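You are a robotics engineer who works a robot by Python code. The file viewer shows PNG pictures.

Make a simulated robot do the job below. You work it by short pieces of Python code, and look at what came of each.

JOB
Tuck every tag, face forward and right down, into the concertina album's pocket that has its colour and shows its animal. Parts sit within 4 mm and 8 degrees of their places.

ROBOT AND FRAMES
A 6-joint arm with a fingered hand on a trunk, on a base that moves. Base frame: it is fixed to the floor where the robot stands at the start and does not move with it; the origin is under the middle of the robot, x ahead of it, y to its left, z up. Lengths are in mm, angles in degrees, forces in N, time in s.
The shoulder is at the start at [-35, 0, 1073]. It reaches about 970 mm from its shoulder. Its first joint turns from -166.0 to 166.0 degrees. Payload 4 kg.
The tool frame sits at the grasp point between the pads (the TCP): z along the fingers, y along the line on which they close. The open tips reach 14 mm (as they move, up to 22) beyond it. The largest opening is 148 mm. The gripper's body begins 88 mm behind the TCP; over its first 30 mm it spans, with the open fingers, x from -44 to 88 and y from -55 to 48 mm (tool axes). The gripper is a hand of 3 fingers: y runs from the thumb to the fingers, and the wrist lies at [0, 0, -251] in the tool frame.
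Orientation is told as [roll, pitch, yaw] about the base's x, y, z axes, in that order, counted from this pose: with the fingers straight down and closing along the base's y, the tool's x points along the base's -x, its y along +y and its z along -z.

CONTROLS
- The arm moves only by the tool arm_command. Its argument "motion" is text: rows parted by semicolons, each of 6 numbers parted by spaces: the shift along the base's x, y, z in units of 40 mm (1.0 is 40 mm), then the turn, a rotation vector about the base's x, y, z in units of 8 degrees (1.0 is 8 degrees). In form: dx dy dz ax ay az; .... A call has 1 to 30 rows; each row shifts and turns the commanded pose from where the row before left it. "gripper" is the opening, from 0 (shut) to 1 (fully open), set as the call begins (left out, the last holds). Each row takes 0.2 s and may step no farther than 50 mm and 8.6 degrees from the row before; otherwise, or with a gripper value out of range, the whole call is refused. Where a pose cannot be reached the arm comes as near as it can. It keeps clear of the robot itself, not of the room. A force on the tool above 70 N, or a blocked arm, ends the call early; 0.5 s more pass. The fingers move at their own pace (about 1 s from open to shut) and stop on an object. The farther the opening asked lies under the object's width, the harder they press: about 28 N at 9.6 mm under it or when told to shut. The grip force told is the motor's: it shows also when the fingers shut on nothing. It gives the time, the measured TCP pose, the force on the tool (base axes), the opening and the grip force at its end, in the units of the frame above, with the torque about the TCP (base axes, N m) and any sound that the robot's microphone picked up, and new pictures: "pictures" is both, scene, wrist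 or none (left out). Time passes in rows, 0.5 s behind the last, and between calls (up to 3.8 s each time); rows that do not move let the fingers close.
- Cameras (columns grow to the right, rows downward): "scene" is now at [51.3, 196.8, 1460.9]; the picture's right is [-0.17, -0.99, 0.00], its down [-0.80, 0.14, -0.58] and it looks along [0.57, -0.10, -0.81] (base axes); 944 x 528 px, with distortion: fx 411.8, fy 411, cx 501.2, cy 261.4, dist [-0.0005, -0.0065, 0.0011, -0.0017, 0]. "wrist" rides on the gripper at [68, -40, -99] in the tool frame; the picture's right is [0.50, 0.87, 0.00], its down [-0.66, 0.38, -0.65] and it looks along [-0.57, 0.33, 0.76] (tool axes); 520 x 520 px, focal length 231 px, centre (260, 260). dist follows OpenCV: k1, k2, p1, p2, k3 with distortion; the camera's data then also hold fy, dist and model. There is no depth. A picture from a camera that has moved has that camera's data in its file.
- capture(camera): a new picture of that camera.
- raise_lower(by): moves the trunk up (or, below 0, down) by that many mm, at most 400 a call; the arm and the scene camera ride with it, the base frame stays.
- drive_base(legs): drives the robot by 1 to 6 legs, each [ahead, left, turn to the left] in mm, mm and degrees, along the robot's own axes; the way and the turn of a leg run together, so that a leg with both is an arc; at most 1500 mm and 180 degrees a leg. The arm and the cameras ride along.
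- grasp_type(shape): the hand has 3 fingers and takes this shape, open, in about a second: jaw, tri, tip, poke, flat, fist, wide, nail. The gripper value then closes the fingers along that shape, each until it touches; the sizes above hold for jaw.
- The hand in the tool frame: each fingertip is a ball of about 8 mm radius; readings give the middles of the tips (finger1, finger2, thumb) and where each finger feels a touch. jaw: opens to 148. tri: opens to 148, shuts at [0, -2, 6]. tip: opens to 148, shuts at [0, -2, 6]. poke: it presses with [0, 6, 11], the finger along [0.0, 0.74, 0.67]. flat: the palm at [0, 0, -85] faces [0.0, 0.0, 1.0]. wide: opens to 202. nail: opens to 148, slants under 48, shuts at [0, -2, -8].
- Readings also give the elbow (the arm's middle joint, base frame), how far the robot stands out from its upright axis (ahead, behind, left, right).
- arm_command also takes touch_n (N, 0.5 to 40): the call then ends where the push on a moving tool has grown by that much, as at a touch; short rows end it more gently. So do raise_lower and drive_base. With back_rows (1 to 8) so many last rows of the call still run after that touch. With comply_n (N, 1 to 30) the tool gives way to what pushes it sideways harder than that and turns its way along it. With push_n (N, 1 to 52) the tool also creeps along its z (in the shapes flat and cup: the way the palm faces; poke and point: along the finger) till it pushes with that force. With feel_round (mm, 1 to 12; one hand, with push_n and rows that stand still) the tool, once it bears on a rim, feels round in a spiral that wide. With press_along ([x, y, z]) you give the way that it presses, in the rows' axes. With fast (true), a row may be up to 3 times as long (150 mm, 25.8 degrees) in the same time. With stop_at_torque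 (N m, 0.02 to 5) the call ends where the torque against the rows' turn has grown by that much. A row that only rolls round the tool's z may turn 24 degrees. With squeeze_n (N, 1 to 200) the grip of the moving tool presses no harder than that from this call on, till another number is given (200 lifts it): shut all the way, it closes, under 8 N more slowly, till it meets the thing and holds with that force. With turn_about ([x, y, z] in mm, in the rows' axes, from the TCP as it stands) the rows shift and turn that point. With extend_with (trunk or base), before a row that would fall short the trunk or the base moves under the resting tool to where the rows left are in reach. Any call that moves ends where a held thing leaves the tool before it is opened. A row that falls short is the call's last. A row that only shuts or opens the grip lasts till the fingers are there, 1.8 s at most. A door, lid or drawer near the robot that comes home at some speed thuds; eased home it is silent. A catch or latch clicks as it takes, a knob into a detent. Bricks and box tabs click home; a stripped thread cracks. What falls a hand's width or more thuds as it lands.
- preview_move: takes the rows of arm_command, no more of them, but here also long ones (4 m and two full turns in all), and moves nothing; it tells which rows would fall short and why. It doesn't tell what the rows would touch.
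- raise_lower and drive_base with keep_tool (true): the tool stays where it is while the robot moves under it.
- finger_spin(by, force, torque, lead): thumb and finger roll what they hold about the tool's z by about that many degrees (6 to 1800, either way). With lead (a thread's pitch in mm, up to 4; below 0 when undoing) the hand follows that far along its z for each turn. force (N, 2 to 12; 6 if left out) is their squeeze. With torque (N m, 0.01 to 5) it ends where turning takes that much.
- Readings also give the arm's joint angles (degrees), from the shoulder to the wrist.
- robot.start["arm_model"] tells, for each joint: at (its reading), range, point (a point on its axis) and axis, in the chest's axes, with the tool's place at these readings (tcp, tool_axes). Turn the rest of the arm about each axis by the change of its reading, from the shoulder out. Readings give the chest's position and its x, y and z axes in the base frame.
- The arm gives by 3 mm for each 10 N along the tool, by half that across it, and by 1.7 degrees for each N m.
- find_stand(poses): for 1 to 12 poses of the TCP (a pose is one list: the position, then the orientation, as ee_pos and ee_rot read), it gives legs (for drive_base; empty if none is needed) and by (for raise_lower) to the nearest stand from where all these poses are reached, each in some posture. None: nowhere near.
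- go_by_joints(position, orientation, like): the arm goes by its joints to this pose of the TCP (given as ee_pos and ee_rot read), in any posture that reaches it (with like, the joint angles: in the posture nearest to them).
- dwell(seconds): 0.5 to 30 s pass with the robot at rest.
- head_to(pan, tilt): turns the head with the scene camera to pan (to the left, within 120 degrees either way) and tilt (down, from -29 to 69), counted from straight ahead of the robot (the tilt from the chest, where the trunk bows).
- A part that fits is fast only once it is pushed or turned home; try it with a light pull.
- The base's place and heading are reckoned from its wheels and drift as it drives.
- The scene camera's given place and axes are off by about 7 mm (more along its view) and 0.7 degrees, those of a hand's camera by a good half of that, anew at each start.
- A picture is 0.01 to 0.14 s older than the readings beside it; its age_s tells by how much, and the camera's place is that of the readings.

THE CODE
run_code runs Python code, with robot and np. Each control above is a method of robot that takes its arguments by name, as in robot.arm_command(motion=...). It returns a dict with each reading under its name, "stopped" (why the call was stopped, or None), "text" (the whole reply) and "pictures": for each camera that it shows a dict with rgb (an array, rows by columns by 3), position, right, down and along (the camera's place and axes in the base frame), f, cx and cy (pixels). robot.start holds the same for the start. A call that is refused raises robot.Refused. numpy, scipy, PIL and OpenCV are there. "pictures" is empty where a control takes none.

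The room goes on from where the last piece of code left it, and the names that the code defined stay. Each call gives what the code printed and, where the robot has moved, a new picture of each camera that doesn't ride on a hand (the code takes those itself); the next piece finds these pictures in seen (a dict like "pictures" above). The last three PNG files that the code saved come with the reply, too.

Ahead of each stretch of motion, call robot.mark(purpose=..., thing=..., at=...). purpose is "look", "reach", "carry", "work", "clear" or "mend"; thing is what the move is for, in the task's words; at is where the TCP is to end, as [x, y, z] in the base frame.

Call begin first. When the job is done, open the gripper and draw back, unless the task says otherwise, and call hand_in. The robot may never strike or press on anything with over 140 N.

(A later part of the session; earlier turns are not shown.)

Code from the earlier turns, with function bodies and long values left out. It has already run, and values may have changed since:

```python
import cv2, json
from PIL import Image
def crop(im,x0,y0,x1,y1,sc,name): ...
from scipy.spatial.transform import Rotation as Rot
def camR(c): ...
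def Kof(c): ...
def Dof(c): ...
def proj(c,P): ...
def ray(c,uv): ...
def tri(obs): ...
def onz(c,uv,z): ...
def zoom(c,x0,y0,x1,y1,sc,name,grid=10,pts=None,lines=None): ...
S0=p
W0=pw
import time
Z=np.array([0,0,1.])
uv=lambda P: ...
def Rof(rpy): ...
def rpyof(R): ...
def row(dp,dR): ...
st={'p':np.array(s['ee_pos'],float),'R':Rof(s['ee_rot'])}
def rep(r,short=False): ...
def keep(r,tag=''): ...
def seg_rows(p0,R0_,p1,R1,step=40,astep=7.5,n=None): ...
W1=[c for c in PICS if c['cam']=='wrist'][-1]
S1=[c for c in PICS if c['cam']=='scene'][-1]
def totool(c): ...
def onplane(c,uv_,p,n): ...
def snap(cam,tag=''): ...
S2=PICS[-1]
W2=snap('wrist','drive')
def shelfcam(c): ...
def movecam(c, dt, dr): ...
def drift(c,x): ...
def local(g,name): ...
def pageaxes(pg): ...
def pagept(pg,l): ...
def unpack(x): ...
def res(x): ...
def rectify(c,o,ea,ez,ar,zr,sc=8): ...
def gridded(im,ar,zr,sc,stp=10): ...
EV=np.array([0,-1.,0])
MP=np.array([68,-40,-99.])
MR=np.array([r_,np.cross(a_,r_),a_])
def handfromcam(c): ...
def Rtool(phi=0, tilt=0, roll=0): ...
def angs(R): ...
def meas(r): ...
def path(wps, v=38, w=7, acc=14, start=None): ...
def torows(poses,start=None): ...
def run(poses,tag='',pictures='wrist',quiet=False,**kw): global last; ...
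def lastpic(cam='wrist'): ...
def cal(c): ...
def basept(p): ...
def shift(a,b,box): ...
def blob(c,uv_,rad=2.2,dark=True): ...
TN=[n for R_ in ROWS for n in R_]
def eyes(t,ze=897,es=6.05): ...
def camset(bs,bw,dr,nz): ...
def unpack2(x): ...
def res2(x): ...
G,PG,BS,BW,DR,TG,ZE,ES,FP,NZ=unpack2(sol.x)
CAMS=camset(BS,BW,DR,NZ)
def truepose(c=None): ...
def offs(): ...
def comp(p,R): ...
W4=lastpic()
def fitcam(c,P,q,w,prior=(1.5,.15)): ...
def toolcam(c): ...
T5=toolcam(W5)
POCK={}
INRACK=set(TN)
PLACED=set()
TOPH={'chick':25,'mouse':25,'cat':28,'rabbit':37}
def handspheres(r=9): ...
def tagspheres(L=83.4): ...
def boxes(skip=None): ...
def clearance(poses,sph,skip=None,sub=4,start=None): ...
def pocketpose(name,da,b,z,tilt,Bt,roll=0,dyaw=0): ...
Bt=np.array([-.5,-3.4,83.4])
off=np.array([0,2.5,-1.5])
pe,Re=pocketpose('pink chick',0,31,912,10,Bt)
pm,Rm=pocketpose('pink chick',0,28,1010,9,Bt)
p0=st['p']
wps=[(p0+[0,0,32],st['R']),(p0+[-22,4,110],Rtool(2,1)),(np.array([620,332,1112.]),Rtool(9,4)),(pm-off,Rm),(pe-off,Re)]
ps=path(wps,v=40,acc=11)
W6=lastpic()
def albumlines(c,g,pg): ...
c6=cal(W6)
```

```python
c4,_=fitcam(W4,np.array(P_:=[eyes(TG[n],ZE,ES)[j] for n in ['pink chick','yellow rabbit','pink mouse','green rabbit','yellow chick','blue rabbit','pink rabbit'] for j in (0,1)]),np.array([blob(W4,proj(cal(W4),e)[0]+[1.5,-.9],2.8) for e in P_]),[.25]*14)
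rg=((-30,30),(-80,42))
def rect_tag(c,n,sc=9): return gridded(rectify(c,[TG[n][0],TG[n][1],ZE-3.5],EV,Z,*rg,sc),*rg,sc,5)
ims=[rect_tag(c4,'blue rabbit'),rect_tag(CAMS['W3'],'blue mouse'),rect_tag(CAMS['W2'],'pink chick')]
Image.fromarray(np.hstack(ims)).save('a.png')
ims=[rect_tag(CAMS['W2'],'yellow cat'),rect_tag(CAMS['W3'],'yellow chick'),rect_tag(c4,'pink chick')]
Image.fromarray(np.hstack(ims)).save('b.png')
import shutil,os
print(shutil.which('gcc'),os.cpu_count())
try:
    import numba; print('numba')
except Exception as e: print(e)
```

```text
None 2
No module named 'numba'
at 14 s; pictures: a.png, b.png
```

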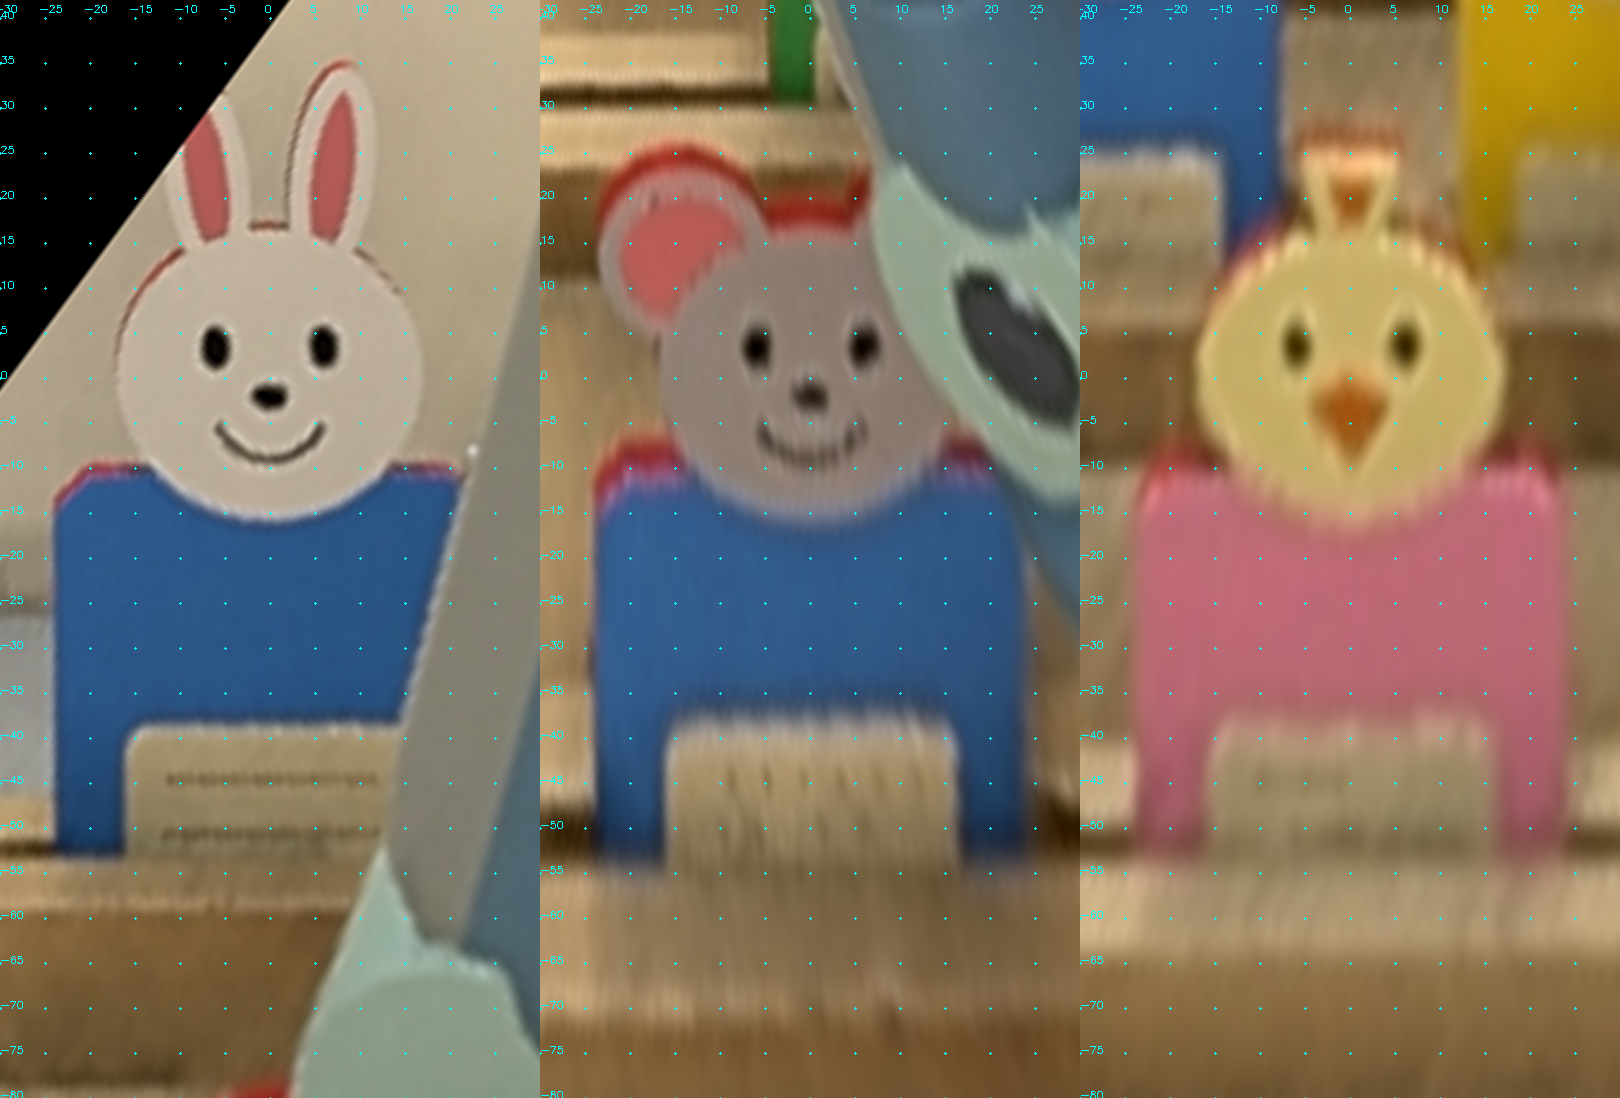

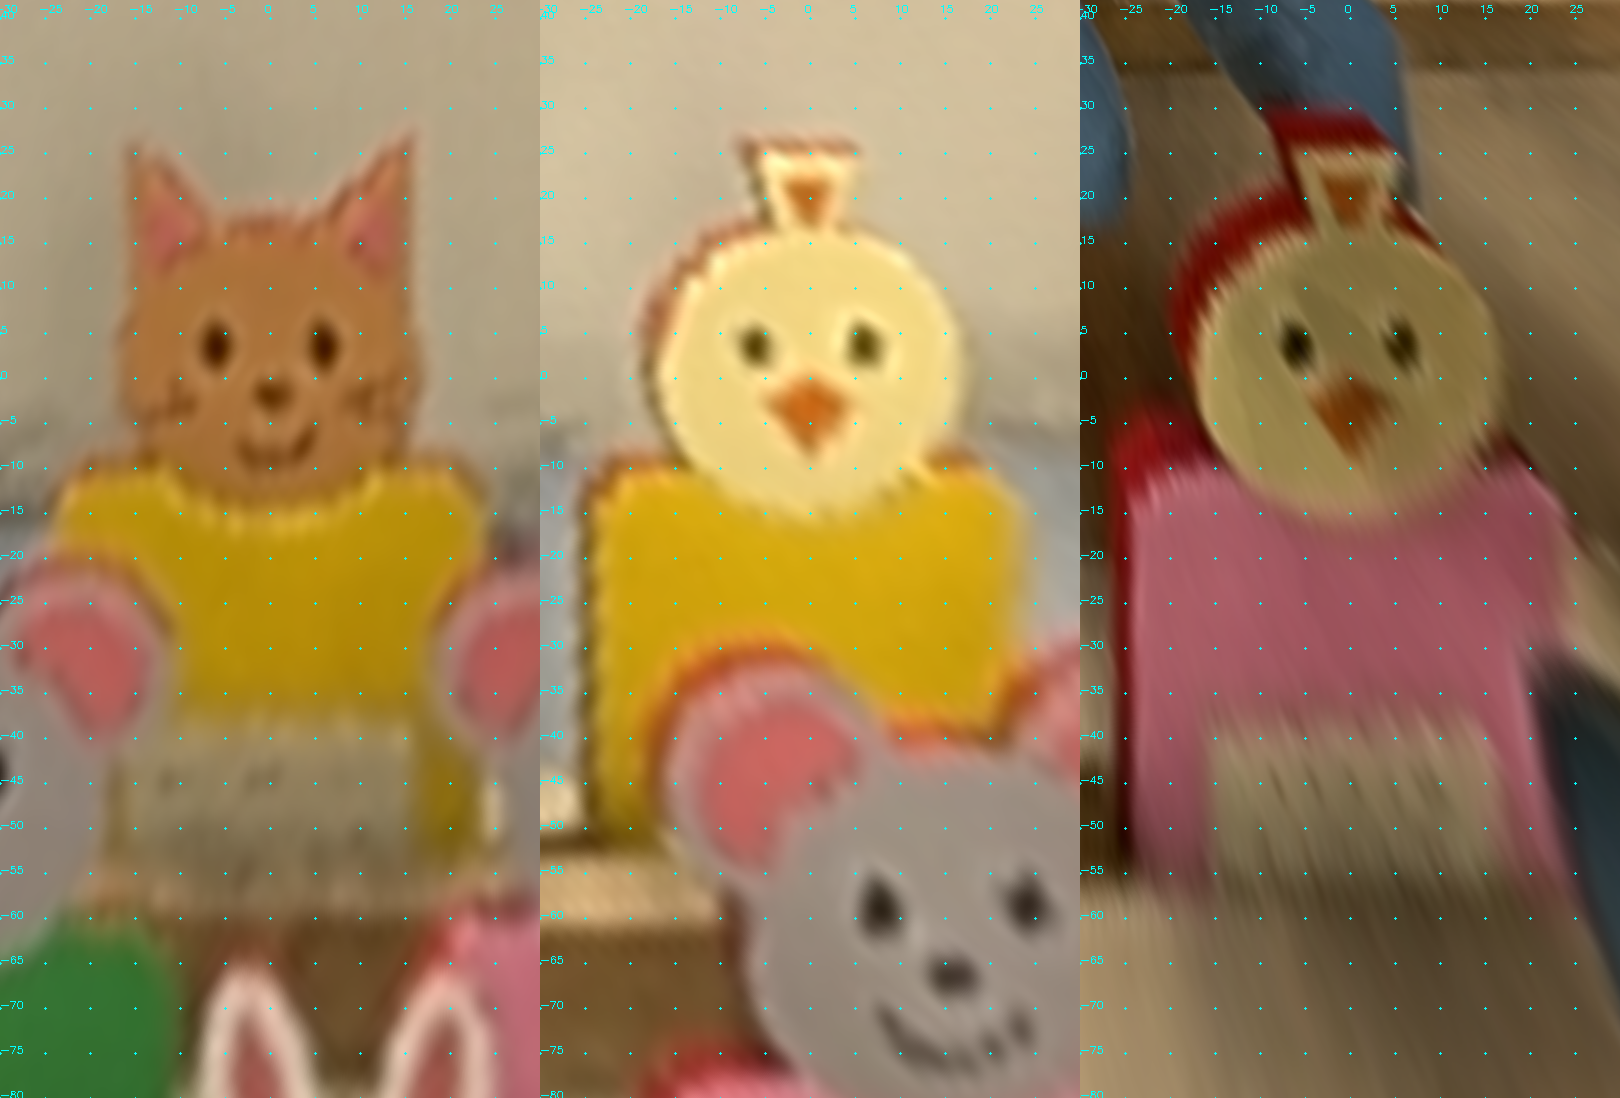

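```python
GD=dict(Wp=63.6,Zt=1002.6,Wb=54.8,bb=22.0,zk=895.9,zb=838.0,Wk=54.8,gs=3.0,tp=1.8,H=47.0,zub=936.6,ws=2.5,wm=1.25,ll=3.5,la=25.0,ins=3.0,pt=3.0,zlb=838.0,hs=0.0)
TD=dict(L=71.0,t=1.6,lt=38.5,lb=58.0,W=24.0)
def boxfaces(lo,hi,key,M=None):
    (x0,y0,z0),(x1,y1,z1)=lo,hi
    F=[([(x0,y1,z0),(x1,y1,z0),(x1,y1,z1),(x0,y1,z1)],(0,1,0),'f'),([(x0,y0,z1),(x1,y0,z1),(x1,y1,z1),(x0,y1,z1)],(0,0,1),'t'),
       ([(x0,y0,z0),(x0,y1,z0),(x0,y1,z1),(x0,y0,z1)],(-1,0,0),'l'),([(x1,y0,z0),(x1,y1,z0),(x1,y1,z1),(x1,y0,z1)],(1,0,0),'r'),([(x0,y0,z0),(x1,y0,z0),(x1,y0,z1),(x0,y0,z1)],(0,-1,0),'b')]
    out=[]
    for P,n,k in F:
        P=np.array(P,float); n=np.array(n,float)
        if M is not None: P=P@M[0].T+M[1]; n=M[0]@n
        out.append((P,n,key+k))
    return out
def pagefaces(g,camloc,i):
    F=boxfaces((-g['Wp'],-g['pt'],g['zb']-2),(g['Wp'],0,g['Zt']),'pg')
    w=g['Wp']-g['ins']; F.append((np.array([(-w,0,g['zb']),(w,0,g['zb']),(w,0,g['Zt']-g['ins']),(-w,0,g['Zt']-g['ins'])]),np.array([0,1.,0]),'paper'))
    F+=boxfaces((-g['Wb'],0,g['zb']),(g['Wb'],g['bb'],g['zk']),'blk')
    sides=(1,-1) if camloc[0]<0 else (-1,1)
    for k,b0,z0 in (('l',g['bb'],g['zlb']),('u',0,g['zub'])):
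        z1=z0+g['H']
        for a0,a1 in ((g['Wk']-g['ws'],g['Wk']),(-g['wm'],g['wm']),(-g['Wk'],-g['Wk']+g['ws'])): F+=[f for f in boxfaces((a0,b0,z0),(a1,b0+g['gs'],z1+g['hs']),k+'sp') if f[2][-1] in 'tlr']
        for sd in sides: F+=boxfaces((min(0,sd*g['Wk']),b0+g['gs'],z0),(max(0,sd*g['Wk']),b0+g['gs']+g['tp'],z1),k+'pl%d'%sd)
        Rl=Rot.from_euler('x',-g['la'],degrees=True).as_matrix()
        for sd in sides:
            a0,a1=sorted((sd*g['wm'],sd*(g['Wk']-g['ws'])))
            F+=boxfaces((a0,-g['tp']/2,0),(a1,g['tp']/2,g['ll']),k+'lip%d'%sd,(Rl,np.array([0,b0+g['gs']+g['tp']/2,z1])))
    return [(P,'%d%s'%(i,k)) for P,n,k in F if (camloc-P[0])@n>0]
def albumpolys(c,g,pgs,pages):
    out=[]
    for i in sorted(pages,key=lambda i:-np.linalg.norm(pgs[i][:2]-c['position'][:2])):
        o,e,n=pageaxes(pgs[i]); A=np.array([e,n,Z]); F=pagefaces(g,A@(c['position']-o),i)
        q=proj(c,np.vstack([P for P,k in F])@A+o)
        out+=[(q[4*j:4*j+4],k) for j,(P,k) in enumerate(F)]
    return out
def ell(cx,cy,a,b,ang=0,n=28):
    t=np.linspace(0,2*np.pi,n,endpoint=False); r=np.radians(ang); x,y=a*np.cos(t),b*np.sin(t); return np.c_[cx+x*np.cos(r)-y*np.sin(r),cy+x*np.sin(r)+y*np.cos(r)]
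def tagshapes(animal,d):
    W=d['W']; S=[(np.array([(-W,-d['L']),(W,-d['L']),(W,-14),(W-4,-10),(-W+4,-10),(-W,-14)]),'body')]
    if animal=='chick': S+=[(np.array([(-2.5,14),(2.5,14),(6,25),(-6,25.)]),'head')]
    for sd in (-1,1):
        if animal=='rabbit': S+=[(ell(sd*7.3,23,4.6,11.6,-sd*7),'ear')]
        if animal=='mouse': S+=[(ell(sd*14.5,13.5,9,9),'ear')]
        if animal=='cat': S+=[(np.array([(sd*16,5),(sd*16,26),(sd*4,14.)]),'head')]
    return S+[(ell(0,0,17,16),'head')]
def tagpolys(c,animal,d,T):
    # T=(origin, axes rows a,b(front),h): origin is the middle of the head on the front face
    o,A=T; S=tagshapes(animal,d); f=lambda P,b:proj(c,o+np.c_[P[:,0],np.full(len(P),b),P[:,1]]@A)
    out=[(cv2.convexHull(np.vstack([f(P,0),f(P,-d['t'])]).astype(np.float32))[:,0].astype(float),'Tedge') for P,k in S]
    out+=[(f(P,0),'T'+k) for P,k in S]
    out.append((f(np.array([(-16,-d['lb']+1.5),(-14.5,-d['lb']),(14.5,-d['lb']),(16,-d['lb']+1.5),(16,-d['lt']-1.5),(14.5,-d['lt']),(-14.5,-d['lt']),(-16,-d['lt']-1.5)]),0),'Tlabel'))
    return out
SS=5
def raster(polys,roi,ids):
    x0,y0,x1,y1=roi; L=np.zeros(((y1-y0)*SS,(x1-x0)*SS),np.uint8)
    for q,k in polys:
        if np.abs(q).max()>3000: continue
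        if k not in ids:
            if ids.get('#frozen'): continue
            ids[k]=len(ids)+1
        cv2.fillConvexPoly(L,np.round(((q-[x0,y0]+.5)*SS-.5)*16).astype(np.int32),ids[k],8,4)
    return L
def fingermask(c,tips=None,which=(0,1,2),margin=1.5):
    T=toolcam(c); tips=c['tips'] if tips is None else tips; M=np.zeros((520,520),np.uint8); r=np.mean(np.linalg.norm(tips[:,:2],axis=1))
    for j in which:
        ang=(30,150,270)[j]; e=np.array([np.cos(np.radians(ang)),np.sin(np.radians(ang)),0]); d=r-7.7
        ch=[(r+2,6.5,10.0),(23.5+d*.9,-7,11),(42+d*1.1,-37.5,13.5),(41,-84,12)]; prev=None
        for a in ch:
            u=np.random.RandomState(0).normal(size=(300,3)); u/=np.linalg.norm(u,axis=1)[:,None]; q=proj(T,e*a[0]+[0,0,a[1]]+u*a[2])
            if prev is not None: cv2.fillConvexPoly(M,cv2.convexHull(np.clip(np.vstack([q,prev]),-2000,2000).astype(np.int32)),1)
            prev=q
    if len(which)==3: M[405:]=1
    k=int(2*margin+1); return cv2.dilate(M,np.ones((k,k),np.uint8))>0
class View:
    def __init__(s,c,roi,polyfn,valid=None,band=2.5):
        s.c=c; s.roi=roi; s.fn=polyfn; x0,y0,x1,y1=roi; s.I=c['rgb'][y0:y1,x0:x1].astype(np.float32); s.valid=np.ones(s.I.shape[:2],bool) if valid is None else valid[y0:y1,x0:x1]; s.band=band
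    def prep(s,x):
        s.ids={}; L=raster(s.fn(x),s.roi,s.ids); n=len(s.ids)+1; s.ids['#frozen']=True; H,W=s.I.shape[:2]; s.L=L
        e=(cv2.morphologyEx(L,cv2.MORPH_GRADIENT,np.ones((3,3),np.uint8))>0).reshape(H,SS,W,SS).any((1,3))
        m=(cv2.distanceTransform((~e).astype(np.uint8),cv2.DIST_L2,3)<=s.band-1)&s.valid; m[:2]=m[-2:]=False; m[:,:2]=m[:,-2:]=False
        s.yy,s.xx=np.nonzero(m); N=len(s.yy); s.C=np.zeros((n,N,3),np.float32); s.Iv=s.I[s.yy,s.xx]; s.C[:]=s.Iv
        for f in np.unique(L):
            A=cv2.GaussianBlur(cv2.resize((L==f).astype(np.float32),(W,H),interpolation=cv2.INTER_AREA),(0,0),.6); w=(A**6*s.valid).astype(np.float32)
            if w.sum()<1e-4: continue
            gm=(s.I*w[...,None]).sum((0,1))/w.sum(); eps=2e-3*w.max()
            for it in range(2):
                cf=(cv2.GaussianBlur(s.I*w[...,None],(0,0),3.)+eps*gm)/(cv2.GaussianBlur(w,(0,0),3.)+eps)[...,None]
                if it==0: w=(w/(1+(np.linalg.norm(s.I-cf,axis=2)/20)**2)).astype(np.float32); eps*=.3
            s.C[f]=cf[s.yy,s.xx]
        o=np.arange(-2,SS+2); k=np.exp(-.5*((o-(SS-1)/2)/(.42*SS))**2); k=np.outer(k,k).ravel(); s.k=(k/k.sum()).astype(np.float32)
        s.idx=((s.yy[:,None,None]*SS+o[None,:,None])*L.shape[1]+s.xx[:,None,None]*SS+o[None,None,:]).reshape(N,-1); s.Cf=s.C.transpose(1,0,2).reshape(-1,3); s.base=(np.arange(N)*n)[:,None]
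    def model(s,x):
        L=raster(s.fn(x),s.roi,s.ids).ravel()[s.idx]; return np.einsum('nkc,k->nc',s.Cf[s.base+L],s.k)
def rcfit(views,x,step,xp,sp,iters=5,verbose=False,deps=None,sig=30.):
    x=np.array(x,float); step=np.array(step,float); sp=np.array(sp,float)
    for it in range(iters):
        Hh=np.diag(1/sp**2); gv=(xp-x)/sp**2; errs=[]
        for vi,v in enumerate(views):
            v.prep(x); r=v.Iv-v.model(x); w=1/(1+(np.linalg.norm(r,axis=1)/30)**2); errs.append(round(float(np.sqrt((r**2).mean())),1))
            js=[j for j in (deps[vi] if deps else range(len(x))) if step[j]>0]; J=[]
            for j in js:
                d=np.zeros(len(x)); d[j]=step[j]; J.append(((v.model(x+d)-v.model(x-d))/(2*step[j])).ravel())
            J=np.array(J).T; W=np.repeat(w,3)/sig**2; Hh[np.ix_(js,js)]+=J.T@(J*W[:,None]); gv[js]+=J.T@(W*r.ravel())
        dx=np.linalg.solve(Hh,gv); x=x+dx
        if verbose: print(it,errs,np.abs(dx).max().round(2))
    return x,np.sqrt(np.diag(np.linalg.inv(Hh))),errs
def show(v,x,name,sc=8):
    x0,y0,x1,y1=v.roi; z=cv2.resize(v.c['rgb'][y0:y1,x0:x1],None,fx=sc,fy=sc,interpolation=cv2.INTER_CUBIC)
    L=cv2.resize(raster(v.fn(x),v.roi,{}),(z.shape[1],z.shape[0]),interpolation=cv2.INTER_NEAREST); e=np.zeros(L.shape,bool); e[1:]|=L[1:]!=L[:-1]; e[:,1:]|=L[:,1:]!=L[:,:-1]
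    val=cv2.resize(v.valid.astype(np.uint8),(z.shape[1],z.shape[0]),interpolation=cv2.INTER_NEAREST)>0
    z[e&val]=(z[e&val]*.35+np.array([0,255,255])*.65).astype(np.uint8); z[~val]=(z[~val]*.6).astype(np.uint8)
    if name: Image.fromarray(z).save(name)
    return z
TA=np.array([[-1.,0,0],[0,-1,0],[0,0,-1]])   # tag axes in the tool frame
def tagT(y):
    # y: shift of the head's middle (tool x,y,z) and turn about tool x,y,z
    return np.array(y[:3],float),TA@Rot.from_rotvec(y[3:6],degrees=True).as_matrix().T
hp,hR=handfromcam(movecam(c4,-BW[:3],-BW[3:])); y0=np.r_[hR.T@(np.r_[TG['pink chick'],ZE-3.3]-hp),0,0,0]; print(y0)
fm=fingermask(W6); y0=y0+[0,.6,0,0,0,0]
v6=View(W6,(150,115,345,395),lambda x:albumpolys(c6,GD,PG,[0,1])+tagpolys(T5,'chick',TD,tagT(y0)),~fm)
show(v6,None,'a.png',5)
```

```text
[-0.36 -4.69 11.65  0.    0.    0.  ]
at 14 s; pictures: a.png
```

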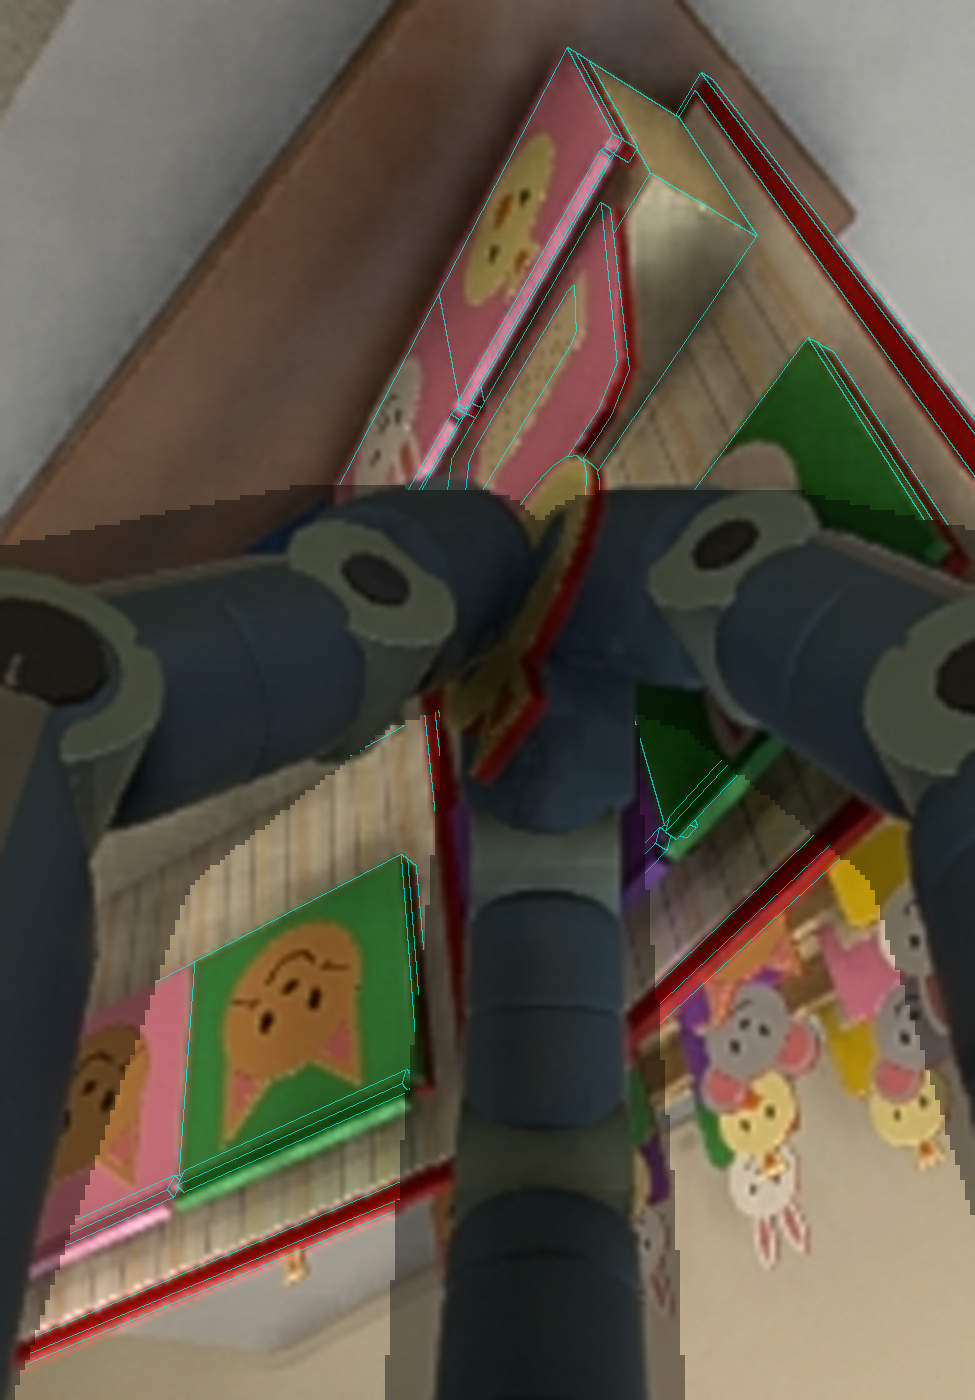

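```python
FM={'shut':[[(255,222),(250,214),(238,209),(226,212),(212,217),(206,222),(204,226),(165,231),(150,227),(133,228),(121,240),(119,253),(113,256),(36,405),(38,418),(10,470),(0,480),(0,520),(140,520),(140,415),(148,405),(168,345),(170,280),(200,270),(215,267),(228,265),(235,254),(245,250),(256,238),(262,218),(257,222)],
 [(262,212),(296,211),(306,212),(313,219),(345,233),(365,232),(377,245),(380,260),(457,400),(457,410),(497,470),(500,520),(369,520),(369,412),(357,380),(340,320),(332,280),(300,261),(290,253),(275,251),(255,250)],
 [(240,250),(276,250),(276,280),(275,340),(280,412),(236,412),(240,340),(240,280)]],
'open':[[(239,220),(234,206),(220,200),(205,202),(191,208),(183,213),(183,217),(145,224),(125,219),(100,222),(88,235),(87,252),(81,255),(25,415),(28,425),(8,470),(0,480),(0,520),(140,520),(140,415),(145,398),(149,300),(146,275),(190,261),(205,259),(210,247),(232,236)],
 [(275,222),(281,205),(292,199),(320,198),(335,198),(341,207),(375,221),(395,220),(412,228),(418,253),(470,410),(468,420),(498,470),(500,520),(369,520),(369,412),(364,370),(357,270),(322,250),(312,241),(285,238)],
 [(241,265),(247,255),(258,252),(270,256),(276,266),(274,300),(276,355),(280,412),(236,412),(240,355),(242,300)]]}
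def fmask(state,grow=2,which=(0,1,2)):
    M=np.zeros((520,520),np.uint8)
    for j in which: cv2.fillPoly(M,[np.array(FM[state][j],np.int32)],1)
    if len(which)==3: M[405:]=1
    return cv2.dilate(M,cv2.getStructuringElement(cv2.MORPH_ELLIPSE,(2*grow+1,)*2))>0
GD.update(zub=937.5,zlb=838.0,H=48.0,bb=22.0)
gdk=['Wp','Zt','Wb','bb','zk','zb','Wk','gs','tp','H','zub','ws','wm','ll','la','ins','pt','zlb']
tdk=['L','t','lb']
def rectmask(shape,boxes_):
    M=np.zeros(shape[:2],bool)
    for x0,y0,x1,y1 in boxes_: M[y0:y1,x0:x1]=True
    return M
S6=lastpic('scene'); W0['cam']='wrist'; S0['cam']='scene'
VL=[('W2',CAMS['W2'],W2,(235,0,445,255),[0,1],~fmask('open')),('W6',c6,W6,(150,115,360,395),[0,1],~fmask('shut')),
    ('W1',CAMS['W1'],W1,(372,0,520,300),[2,3,4],~fmask('open',5)),('W2',CAMS['W2'],W2,(175,235,250,385),[2,3,4],~fmask('open')),
    ('W0',CAMS['W0'],W0,(112,205,385,325),[0,1,2,3,4],~rectmask((520,520),[(240,310,275,330)])),
    ('S2',CAMS['S2'],S2,(480,190,885,345),[0,1,2,3,4],~rectmask((528,944),[(610,190,668,256)])),
    ('S1',CAMS['S0'],S1,(205,120,595,338),[0,1,2,3,4],~rectmask((528,944),[(560,160,600,240)]))]
vk=['W2','W6','W1','W0','S2','S1']
nG=len(gdk); iP=nG; iC=iP+15; iT=iC+6*len(vk); iD=iT+6
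def getg(x): g=dict(GD); g.update(zip(gdk,x[:nG])); return g
def gettd(x): d=dict(TD); d.update(zip(tdk,x[iD:])); return d
def mk(k,c,pages):
    j=iC+6*vk.index(k)
    def fn(x):
        P=albumpolys(movecam(c,x[j:j+3],x[j+3:j+6]),getg(x),x[iP:iC].reshape(5,3),pages)
        return P+tagpolys(T5,'chick',gettd(x),tagT(x[iT:iD])) if k=='W6' else P
    return fn,list(range(nG))+[iP+3*i+m for i in pages for m in range(3)]+list(range(j,j+6))+(list(range(iT,iD+3)) if k=='W6' else [])
views=[];deps=[]
for k,c,raw,roi,pages,val in VL:
    fn,dp=mk(k,c,pages); views.append(View(raw,roi,fn,val)); deps.append(dp)
y0=np.array([0,-4.1,11.6,-1.0,0,0])
x0=np.r_[[GD[k] for k in gdk],PG.ravel(),np.zeros(6*len(vk)),y0,[TD[k] for k in tdk]]
stp=np.r_[[5 if k=='la' else .5 for k in gdk],[.5,.5,.5]*5,[.5,.5,.5,.1,.1,.1]*len(vk),.4,.4,.6,.5,.5,.8,1,.4,1]
spr=np.r_[[10 if k=='la' else 2 for k in gdk],[1.5,1.5,.5]*5,np.ravel([[1,1,1,.15,.15,.15] if k=='W6' else [.4,.4,.4,.05,.05,.05] for k in vk]),1,1,.7,2,1,1,2,.5,2]
t0=time.time(); x1,sd,er=rcfit(views,x0,stp,x0,spr,iters=2,verbose=True,deps=deps); print(time.time()-t0)
print({k:round(float(v),2) for k,v in getg(x1).items()}); print(x1[iP:iC].reshape(5,3)); print(x1[iC:iT].reshape(-1,6)); print(x1[iT:])
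```

```text
0 [19.1, 15.3, 17.1, 18.6, 18.1, 14.3, 14.5] 2.6
1 [16.2, 12.2, 14.8, 17.7, 16.9, 13.6, 13.7] 1.33
29.287618160247803
{'Wp': 63.7, 'Zt': 1002.75, 'Wb': 55.14, 'bb': 21.97, 'zk': 896.05, 'zb': 838.6, 'Wk': 54.88, 'gs': 3.03, 'tp': 2.27, 'H': 47.88, 'zub': 937.2, 'ws': 2.46, 'wm': 1.41, 'll': 5.33, 'la': 23.28, 'ins': 3.36, 'pt': 2.65, 'zlb': 838.11, 'hs': 0.0}
[[ 578.94  318.24   14.5 ]
 [ 579.96  193.07  -13.56]
 [ 581.16   67.84   14.94]
 [ 582.26  -57.27  -13.38]
 [ 583.67 -182.39   14.52]]
[[-0.61 -0.01  0.11  0.01  0.05  0.02]
 [-0.2  -0.13 -0.19 -0.02  0.02  0.09]
 [ 0.44  0.02  0.07  0.04 -0.04 -0.04]
 [ 0.15 -0.05 -0.33  0.03 -0.02  0.06]
 [ 0.22  0.01  0.26  0.    0.01  0.01]
 [ 0.17  0.25 -0.28  0.02 -0.    0.01]]
[-0.05 -3.83 11.87 -1.09  0.68  0.24 72.8   1.66 61.93]
at 14 s; pictures: none, as the robot has not moved
```

```python
t0=time.time(); xp=x0.copy(); xp[:nG]=x1[:nG]; xp[iD:]=x1[iD:]
x2,sd,er=rcfit(views,x1,stp,xp,spr,iters=5,verbose=True,deps=deps); print(time.time()-t0)
print({k:round(float(v),2) for k,v in getg(x2).items()}); print(x2[iP:iC].reshape(5,3)); print(x2[iC:iT].reshape(-1,6)); print(x2[iT:]); print(sd[:nG],sd[iT:])
v=View(W6,(225,115,350,275),views[1].fn,views[1].valid); show(v,x2,'a.png',9)
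v=View(W2,(280,0,445,190),views[0].fn,views[0].valid); show(v,x2,'b.png',7)
```

```text
0 [15.0, 11.1, 14.3, 17.3, 16.6, 13.4, 13.4] 1.15
1 [14.6, 11.1, 14.0, 17.2, 16.4, 13.3, 13.3] 0.64
2 [14.5, 11.0, 14.1, 17.2, 16.4, 13.3, 13.3] 0.69
3 [14.6, 11.0, 14.1, 17.3, 16.4, 13.3, 13.3] 0.55
4 [14.6, 11.2, 14.2, 17.3, 16.4, 13.3, 13.3] 0.43
68.48341703414917
{'Wp': 63.69, 'Zt': 1003.22, 'Wb': 55.21, 'bb': 21.93, 'zk': 896.67, 'zb': 839.86, 'Wk': 54.9, 'gs': 2.97, 'tp': 2.41, 'H': 47.12, 'zub': 937.51, 'ws': 2.26, 'wm': 1.31, 'll': 6.41, 'la': 20.9, 'ins': 3.42, 'pt': 2.63, 'zlb': 838.48, 'hs': 0.0}
[[ 579.06  318.41   14.55]
 [ 580.19  193.3   -13.5 ]
 [ 581.49   68.15   14.8 ]
 [ 582.75  -56.93  -13.44]
 [ 583.99 -181.86   14.72]]
[[-0.79  0.41 -0.25  0.03  0.14 -0.  ]
 [-0.29  0.27 -0.59  0.03  0.11  0.06]
 [ 0.68 -0.33  0.26  0.    0.07 -0.01]
 [ 0.64 -0.27 -0.53 -0.06 -0.05  0.05]
 [ 0.07 -0.15  0.64  0.01  0.02 -0.02]
 [-0.22  0.24 -0.37  0.06 -0.   -0.01]]
[-0.06 -3.84 12.01 -1.27  0.57  0.36 74.14  1.65 64.36]
[0.01 0.05 0.02 0.02 0.06 0.15 0.02 0.03 0.02 0.05 0.06 0.06 0.05 0.05 0.22 0.01 0.02 0.07] [0.16 0.11 0.33 0.11 0.19 0.16 0.59 0.07 0.73]
Traceback (most recent call last):
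  File "code28", line 5, in <module>
    v=View(W6,(225,115,350,275),views[1].fn,views[1].valid); show(v,x2,'a.png',9)
                                                             ~~~~^^^^^^^^^^^^^^^^
  File "code26", line 109, in show
    val=cv2.resize(v.valid.astype(np.uint8),(z.shape[1],z.shape[0]),interpolation=cv2.INTER_NEAREST)>0
        ~~~~~~~~~~^^^^^^^^^^^^^^^^^^^^^^^^^^^^^^^^^^^^^^^^^^^^^^^^^^^^^^^^^^^^^^^^^^^^^^^^^^^^^^^^^^
cv2.error: OpenCV(4.12.0) /io/opencv/modules/imgproc/src/resize.cpp:4208: error: (-215:Assertion failed) !ssize.empty() in function 'resize'
at 14 s; pictures: none, as the robot has not moved
```

```python
v=View(W6,(225,115,350,275),views[1].fn,~fmask('shut')); show(v,x2,'a.png',9)
v=View(W2,(280,0,445,190),views[0].fn,~fmask('open')); show(v,x2,'b.png',7)
```

```text
at 14 s; pictures: a.png, b.png
```

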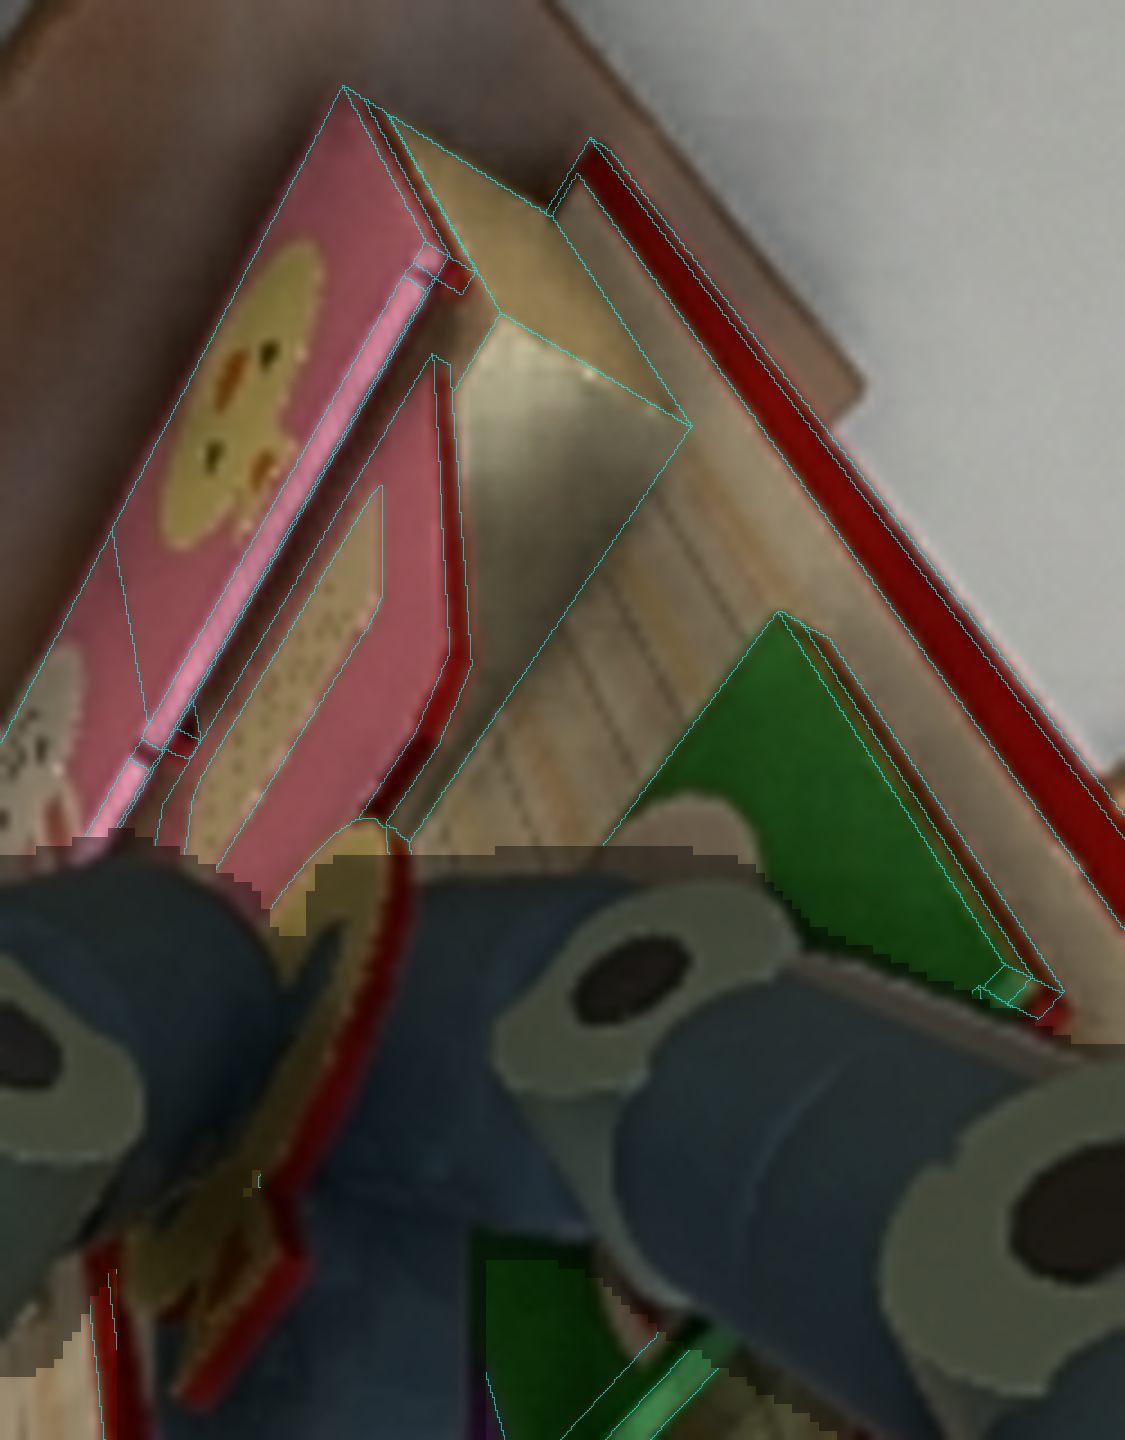

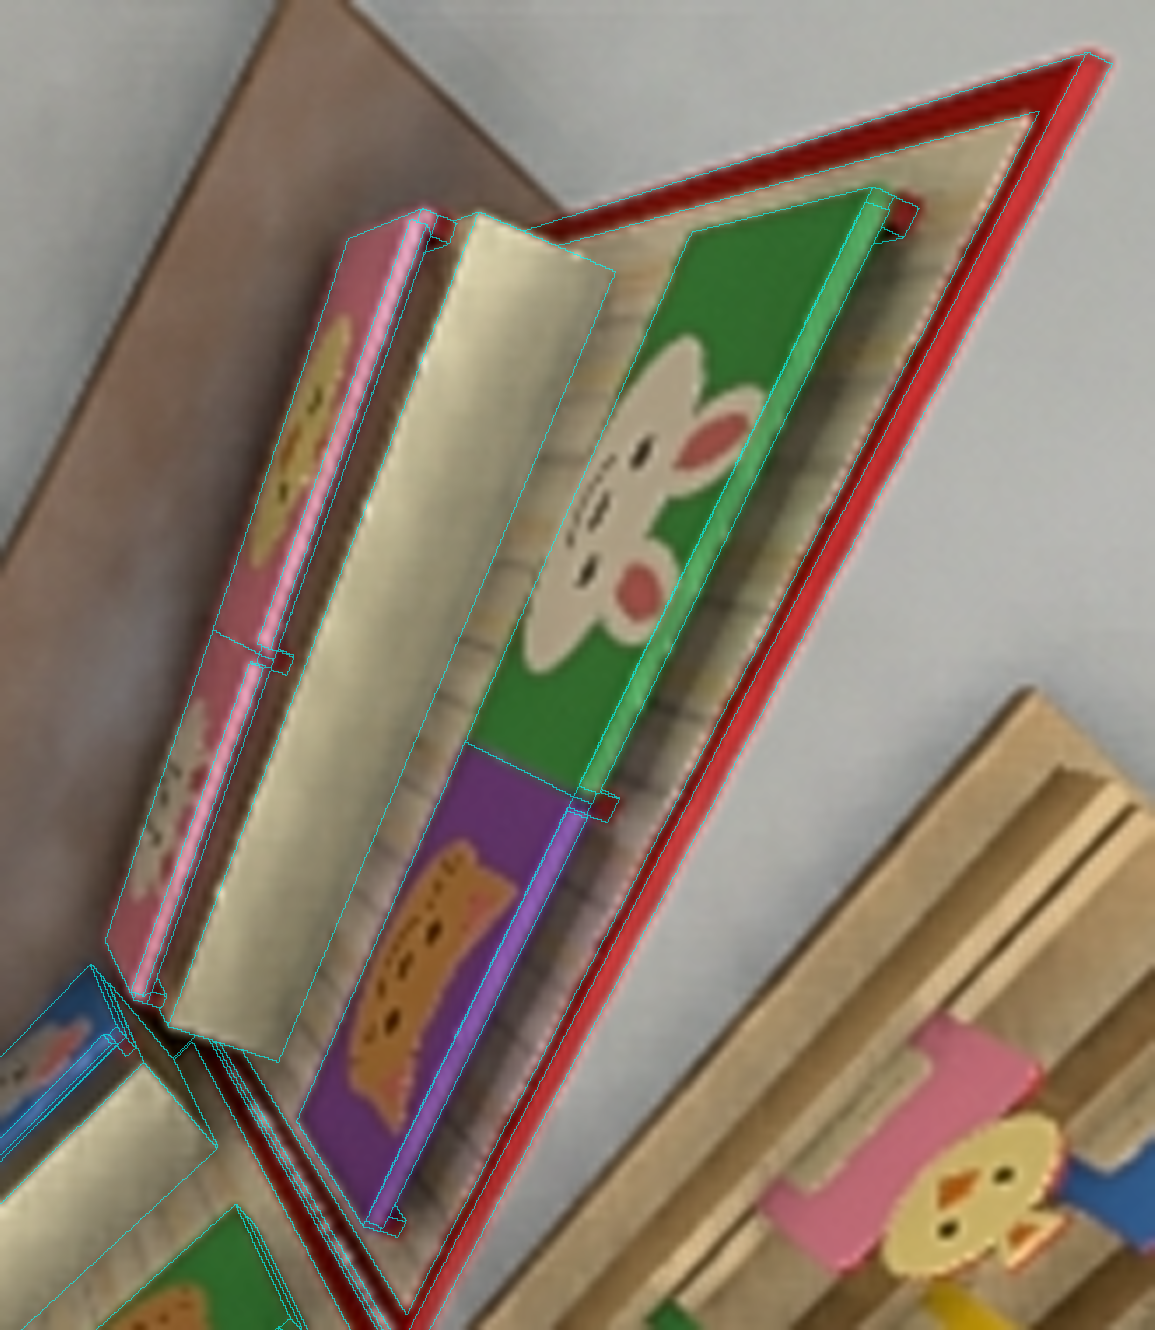

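```python
GD=getg(x2); PG=x2[iP:iC].reshape(5,3).copy(); TD=gettd(x2); G.update(Zt=GD['Zt'],bb=GD['bb'],zk=GD['zk'],bu=5.0,zub=GD['zub'])
AC=26.9
def boxes(skip=None):
    B=[]
    for i,pg in enumerate(PG):
        o,e,n=pageaxes(pg); A=np.array([e,n,Z])
        B+=[('page%d'%i,o,A,[-64,-3,826],[64,0,1003.2]),('up%d'%i,o,A,[-55,0,937.5],[55,5.4,985]),('uplip%d'%i,o,A,[-53,4,986],[53,7.6,991]),('blk%d'%i,o,A,[-55,0,830],[55,22,896.7]),('low%d'%i,o,A,[-55,0,830],[55,29.6,892])]
    for n_ in PLACED-{skip}:
        i,k,sd=POCK[n_]; o,e,n=pageaxes(PG[i]); b0,z0=(0,940) if k=='u' else (22,841)
        B.append((n_,o,np.array([e,n,Z]),[sd*AC-24,b0,z0],[sd*AC+24,b0+4,z0+TD['L']+TOPH[n_.split()[1]]]))
    for n_ in INRACK-{skip}:
        t_=TG[n_]; B.append((n_,np.array([t_[0],t_[1],0]),np.eye(3),[0,-24,826],[2,24,ZE-3.5+TOPH[n_.split()[1]]]))
    B.append(('wall',np.zeros(3),np.eye(3),[930,-2000,0],[1100,2000,3000])); B.append(('shelf',np.zeros(3),np.eye(3),[450,-330,0],[960,1000,822]))
    return B
def handof(cc): return handfromcam(movecam(cc,-Rot.from_rotvec(np.radians(BW[3:])).as_matrix().T@BW[:3],-BW[3:]))
def topage(i,P):
    o,e,n=pageaxes(PG[i]); return (np.array(P)-o)@np.array([e,n,Z]).T
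def tagpt(y,l): o,A=tagT(y); return o+np.array(l,float)@A
def tagstate(name,hp,hR,y):
    i,k,sd=POCK[name]; b0=GD['bb'] if k=='l' else 0; f=lambda l:topage(i,hp+hR@tagpt(y,l))-[sd*AC,b0,0]
    t2=-TD['t']/2; Lc,Rc,Hc=f([-24,t2,-TD['L']]),f([24,t2,-TD['L']]),f([0,t2,0]); M=(Lc+Rc)/2; d=Hc-M; w=Rc-Lc
    return dict(bottom=M,head=Hc,tilt=round(np.degrees(np.arctan2(d[1],d[2])),1),lean=round(np.degrees(np.arctan2(d[0],d[2])),1),yaw=round(np.degrees(np.arctan2(w[1],w[0])),1))
j=iC+6; c6f=movecam(c6,x2[j:j+3],x2[j+3:j+6]); hp,hR=handof(c6f); yT=x2[iT:iD].copy()
print('true-cmd',hp-st['p'],angs(hR)-angs(st['R'])); print(tagstate('pink chick',hp,hR,yT))
def handfor(name,y,htilt,bottom=None,head=None,da=0):
    # hand pose with the tag square to the page; place its lower edge (b,z) or its head's middle (b,z), b from the pocket's back wall
    i,k,sd=POCK[name]; b0=GD['bb'] if k=='l' else 0
    R=Rtool(PG[i][2],htilt)@Rot.from_rotvec([0,y[4],y[5]],degrees=True).as_matrix().T
    l,(b,z)=([0,-TD['t']/2,-TD['L']],bottom) if bottom is not None else ([0,-TD['t']/2,0],head)
    return pagept(PG[i],[sd*AC+da,b0+b,z])-R@tagpt(y,l),R
def inpocket(name,y,htilt,ttilt,zbot):
    r_=np.radians(ttilt); return handfor(name,y,htilt,head=(0.8+TD['L']*np.sin(r_),zbot+TD['L']*np.cos(r_)))
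TW=[handfor('pink chick',yT,11,bottom=(2.8,899)),handfor('pink chick',yT,12,bottom=(2.0,891)),inpocket('pink chick',yT,14,11,882),inpocket('pink chick',yT,16,7,875)]
for a,b in TW: print(a,angs(b),tagstate('pink chick',a,b,yT))
print(clearance(TW,handspheres(8),'pink chick',start=(hp,hR)),clearance(TW[-1:],handspheres(13),'pink chick',start=TW[-1]))
```

```text
true-cmd [-1.3   1.74 -0.56] [0.16 0.08 0.27]
{'bottom': array([ -1.56,   8.17, 910.64]), 'head': array([ -0.43,  22.77, 983.33]), 'tilt': np.float64(11.4), 'lean': np.float64(0.9), 'yaw': np.float64(0.0)}
[533.72 334.64 983.79] [14.91 11.   -0.64] {'bottom': array([ -0. ,   2.8, 899. ]), 'head': array([  0.01,  18.56, 971.45]), 'tilt': np.float64(12.3), 'lean': np.float64(0.0), 'yaw': np.float64(-0.0)}
[533.06 334.47 975.52] [14.92 12.   -0.64] {'bottom': array([ -0.,   2., 891.]), 'head': array([  0.01,  19.02, 963.16]), 'tilt': np.float64(13.3), 'lean': np.float64(0.0), 'yaw': np.float64(-0.0)}
[536.59 335.39 967.14] [14.92 14.   -0.66] {'bottom': array([ -0.01,  -4.58, 883.26]), 'head': array([ -0.  ,  14.95, 954.78]), 'tilt': np.float64(15.3), 'lean': np.float64(0.0), 'yaw': np.float64(-0.0)}
[541.12 336.56 960.95] [14.92 16.   -0.67] {'bottom': array([ -0.01, -12.18, 877.79]), 'head': array([ -0.  ,   9.84, 948.59]), 'tilt': np.float64(17.3), 'lean': np.float64(0.0), 'yaw': np.float64(-0.0)}
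[(14.8, 'uplip0'), (14.3, 'uplip0'), (10.3, 'uplip0'), (5.9, 'uplip0')] [(3.4, 'uplip0')]
at 14 s; pictures: none, as the robot has not moved
```

```python
def setoff(hp,hR):
    st['dp']=hp-st['p']; st['dR']=hR@st['R'].T
def cmdof(pose): return pose[0]-st['dp'],st['dR'].T@pose[1]
setoff(hp,hR)
ps=path([cmdof(handfor('pink chick',yT,11,bottom=(2.8,899))),cmdof(handfor('pink chick',yT,12,bottom=(1.5,888.5)))],v=6,w=2,acc=4)
r=run(ps,'pink chick in lip',touch_n=2.5)
def fitboth(c,name,y0,ysd=(1,.7,.7,2,1,1),csd=(1.2,.2),iters=6,guess=None,roi=(150,95,360,395),showname=None,hide=False):
    i=POCK[name][0]; c0=guess or cal(c); T=toolcam(c); an=name.split()[1]; pages=[j for j in (i,i+1) if j<5]
    def fn(x):
        cc=movecam(c0,x[:3],x[3:6]); P=albumpolys(cc,GD,PG,pages)
        Pt=tagpolys(T,an,TD,tagT(x[6:]))
        k=POCK[name][1]; front=[(q,kk) for q,kk in P if kk.startswith(('%d%spl'%(i,k),'%d%slip'%(i,k)))] if hide else []
        return P+placedpolys(cc,pages,name)+Pt+front
    v=View(c,roi,fn,~fmask('shut')); xp=np.r_[np.zeros(6),y0]
    x,sd,er=rcfit([v],xp,[.5,.5,.5,.12,.12,.12,.4,.4,.6,.5,.5,.8],xp,np.r_[[csd[0]]*3,[csd[1]]*3,ysd],iters=iters)
    if showname: show(View(c,(215,105,345,265),fn,~fmask('shut')),x,showname,7)
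    hp,hR=handof(movecam(c0,x[:3],x[3:6])); print('fit err',er,'cam',x[:6],'tag',x[6:]); return hp,hR,x[6:]
def placedT(n_,dz=0):
    i,k,sd=POCK[n_]; o,e,n=pageaxes(PG[i]); b0,z0=(0,GD['zub']+2.5) if k=='u' else (GD['bb'],GD['zlb']+2.5)
    return pagept(PG[i],[sd*AC,b0+2.3,z0+TD['L']+dz]),np.array([e,n,Z])
def placedpolys(cc,pages,skip=None):
    out=[]
    for n_ in sorted(PLACED-{skip},key=lambda n_:POCK[n_][1]):
        i,k,sd=POCK[n_]
        if i in pages:
            d=dict(TD); d['L']=TD['L']-GD['H']+1; d['lt']=d['lb']=20
            out+=[(q,n_+kk) for q,kk in tagpolys(cc,n_.split()[1],d,placedT(n_)) if kk!='Tlabel']
            out+=[(q,kk) for q,kk in albumpolys(cc,GD,PG,[i]) if kk.startswith(('%d%spl'%(i,k),'%d%slip'%(i,k)))]
    return out
def camat(c,hp,hR):
    d=dict(c); d['position']=hp+hR@MP; d['right'],d['down'],d['along']=MR@hR.T; return movecam(d,BW[:3],BW[3:])
def expected(c): return camat(c,st['p']+st['dp'],st['dR']@st['R'])
W7=lastpic(); hp,hR,y7=fitboth(W7,'pink chick',yT,guess=expected(W7),showname='a.png',hide=True)
print('true-cmd',hp-st['p'],angs(hR)-angs(st['R'])); print(tagstate('pink chick',hp,hR,y7))
zoom(W7,215,105,345,265,7,'b.png',grid=0)
```

```text
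[pink chick in lip] t 15.6 n5 cmd [534.85 332.86 973.58] [14.77 11.92 -0.92] read-cmd [-0.78  0.86 -1.58] [ 0.38 -0.42 -0.31] F [ 0.37  0.21 -0.4 ] T [ 0.02  0.   -0.01] open 2.1 gf 6.2  
     cam-cmd [ 1.2   1.19 -0.69] [ 0.1  -0.26 -0.16] pic [11]
     fingertips: [[5.4, 4.0, 6.5], [-5.7, 3.7, 5.9], [0.2, -9.2, 5.2]]
     touch: [-, -, [-0.2, -4.2, 6.3]]
     joint angles: [-20.0, -3.6, 0.0, 130.8, -9.8, 32.5, 12.5]
     robot x, y, heading: [124.7, 263.2, 16.3]
     chest position: [66.3, 245.4, 1077.0]
fit err [12.3] cam [-1.27  0.33 -0.14 -0.13  0.02 -0.22] tag [-0.3  -3.78 12.52 -1.6   0.28  0.45]
true-cmd [-2.    0.56 -0.25] [0.33 0.03 0.05]
{'bottom': array([  1.85,   1.96, 888.42]), 'head': array([  1.26,  19.33, 960.5 ]), 'tilt': np.float64(13.6), 'lean': np.float64(-0.5), 'yaw': np.float64(0.0)}
at 16 s; pictures: scene, a.png, b.png
```

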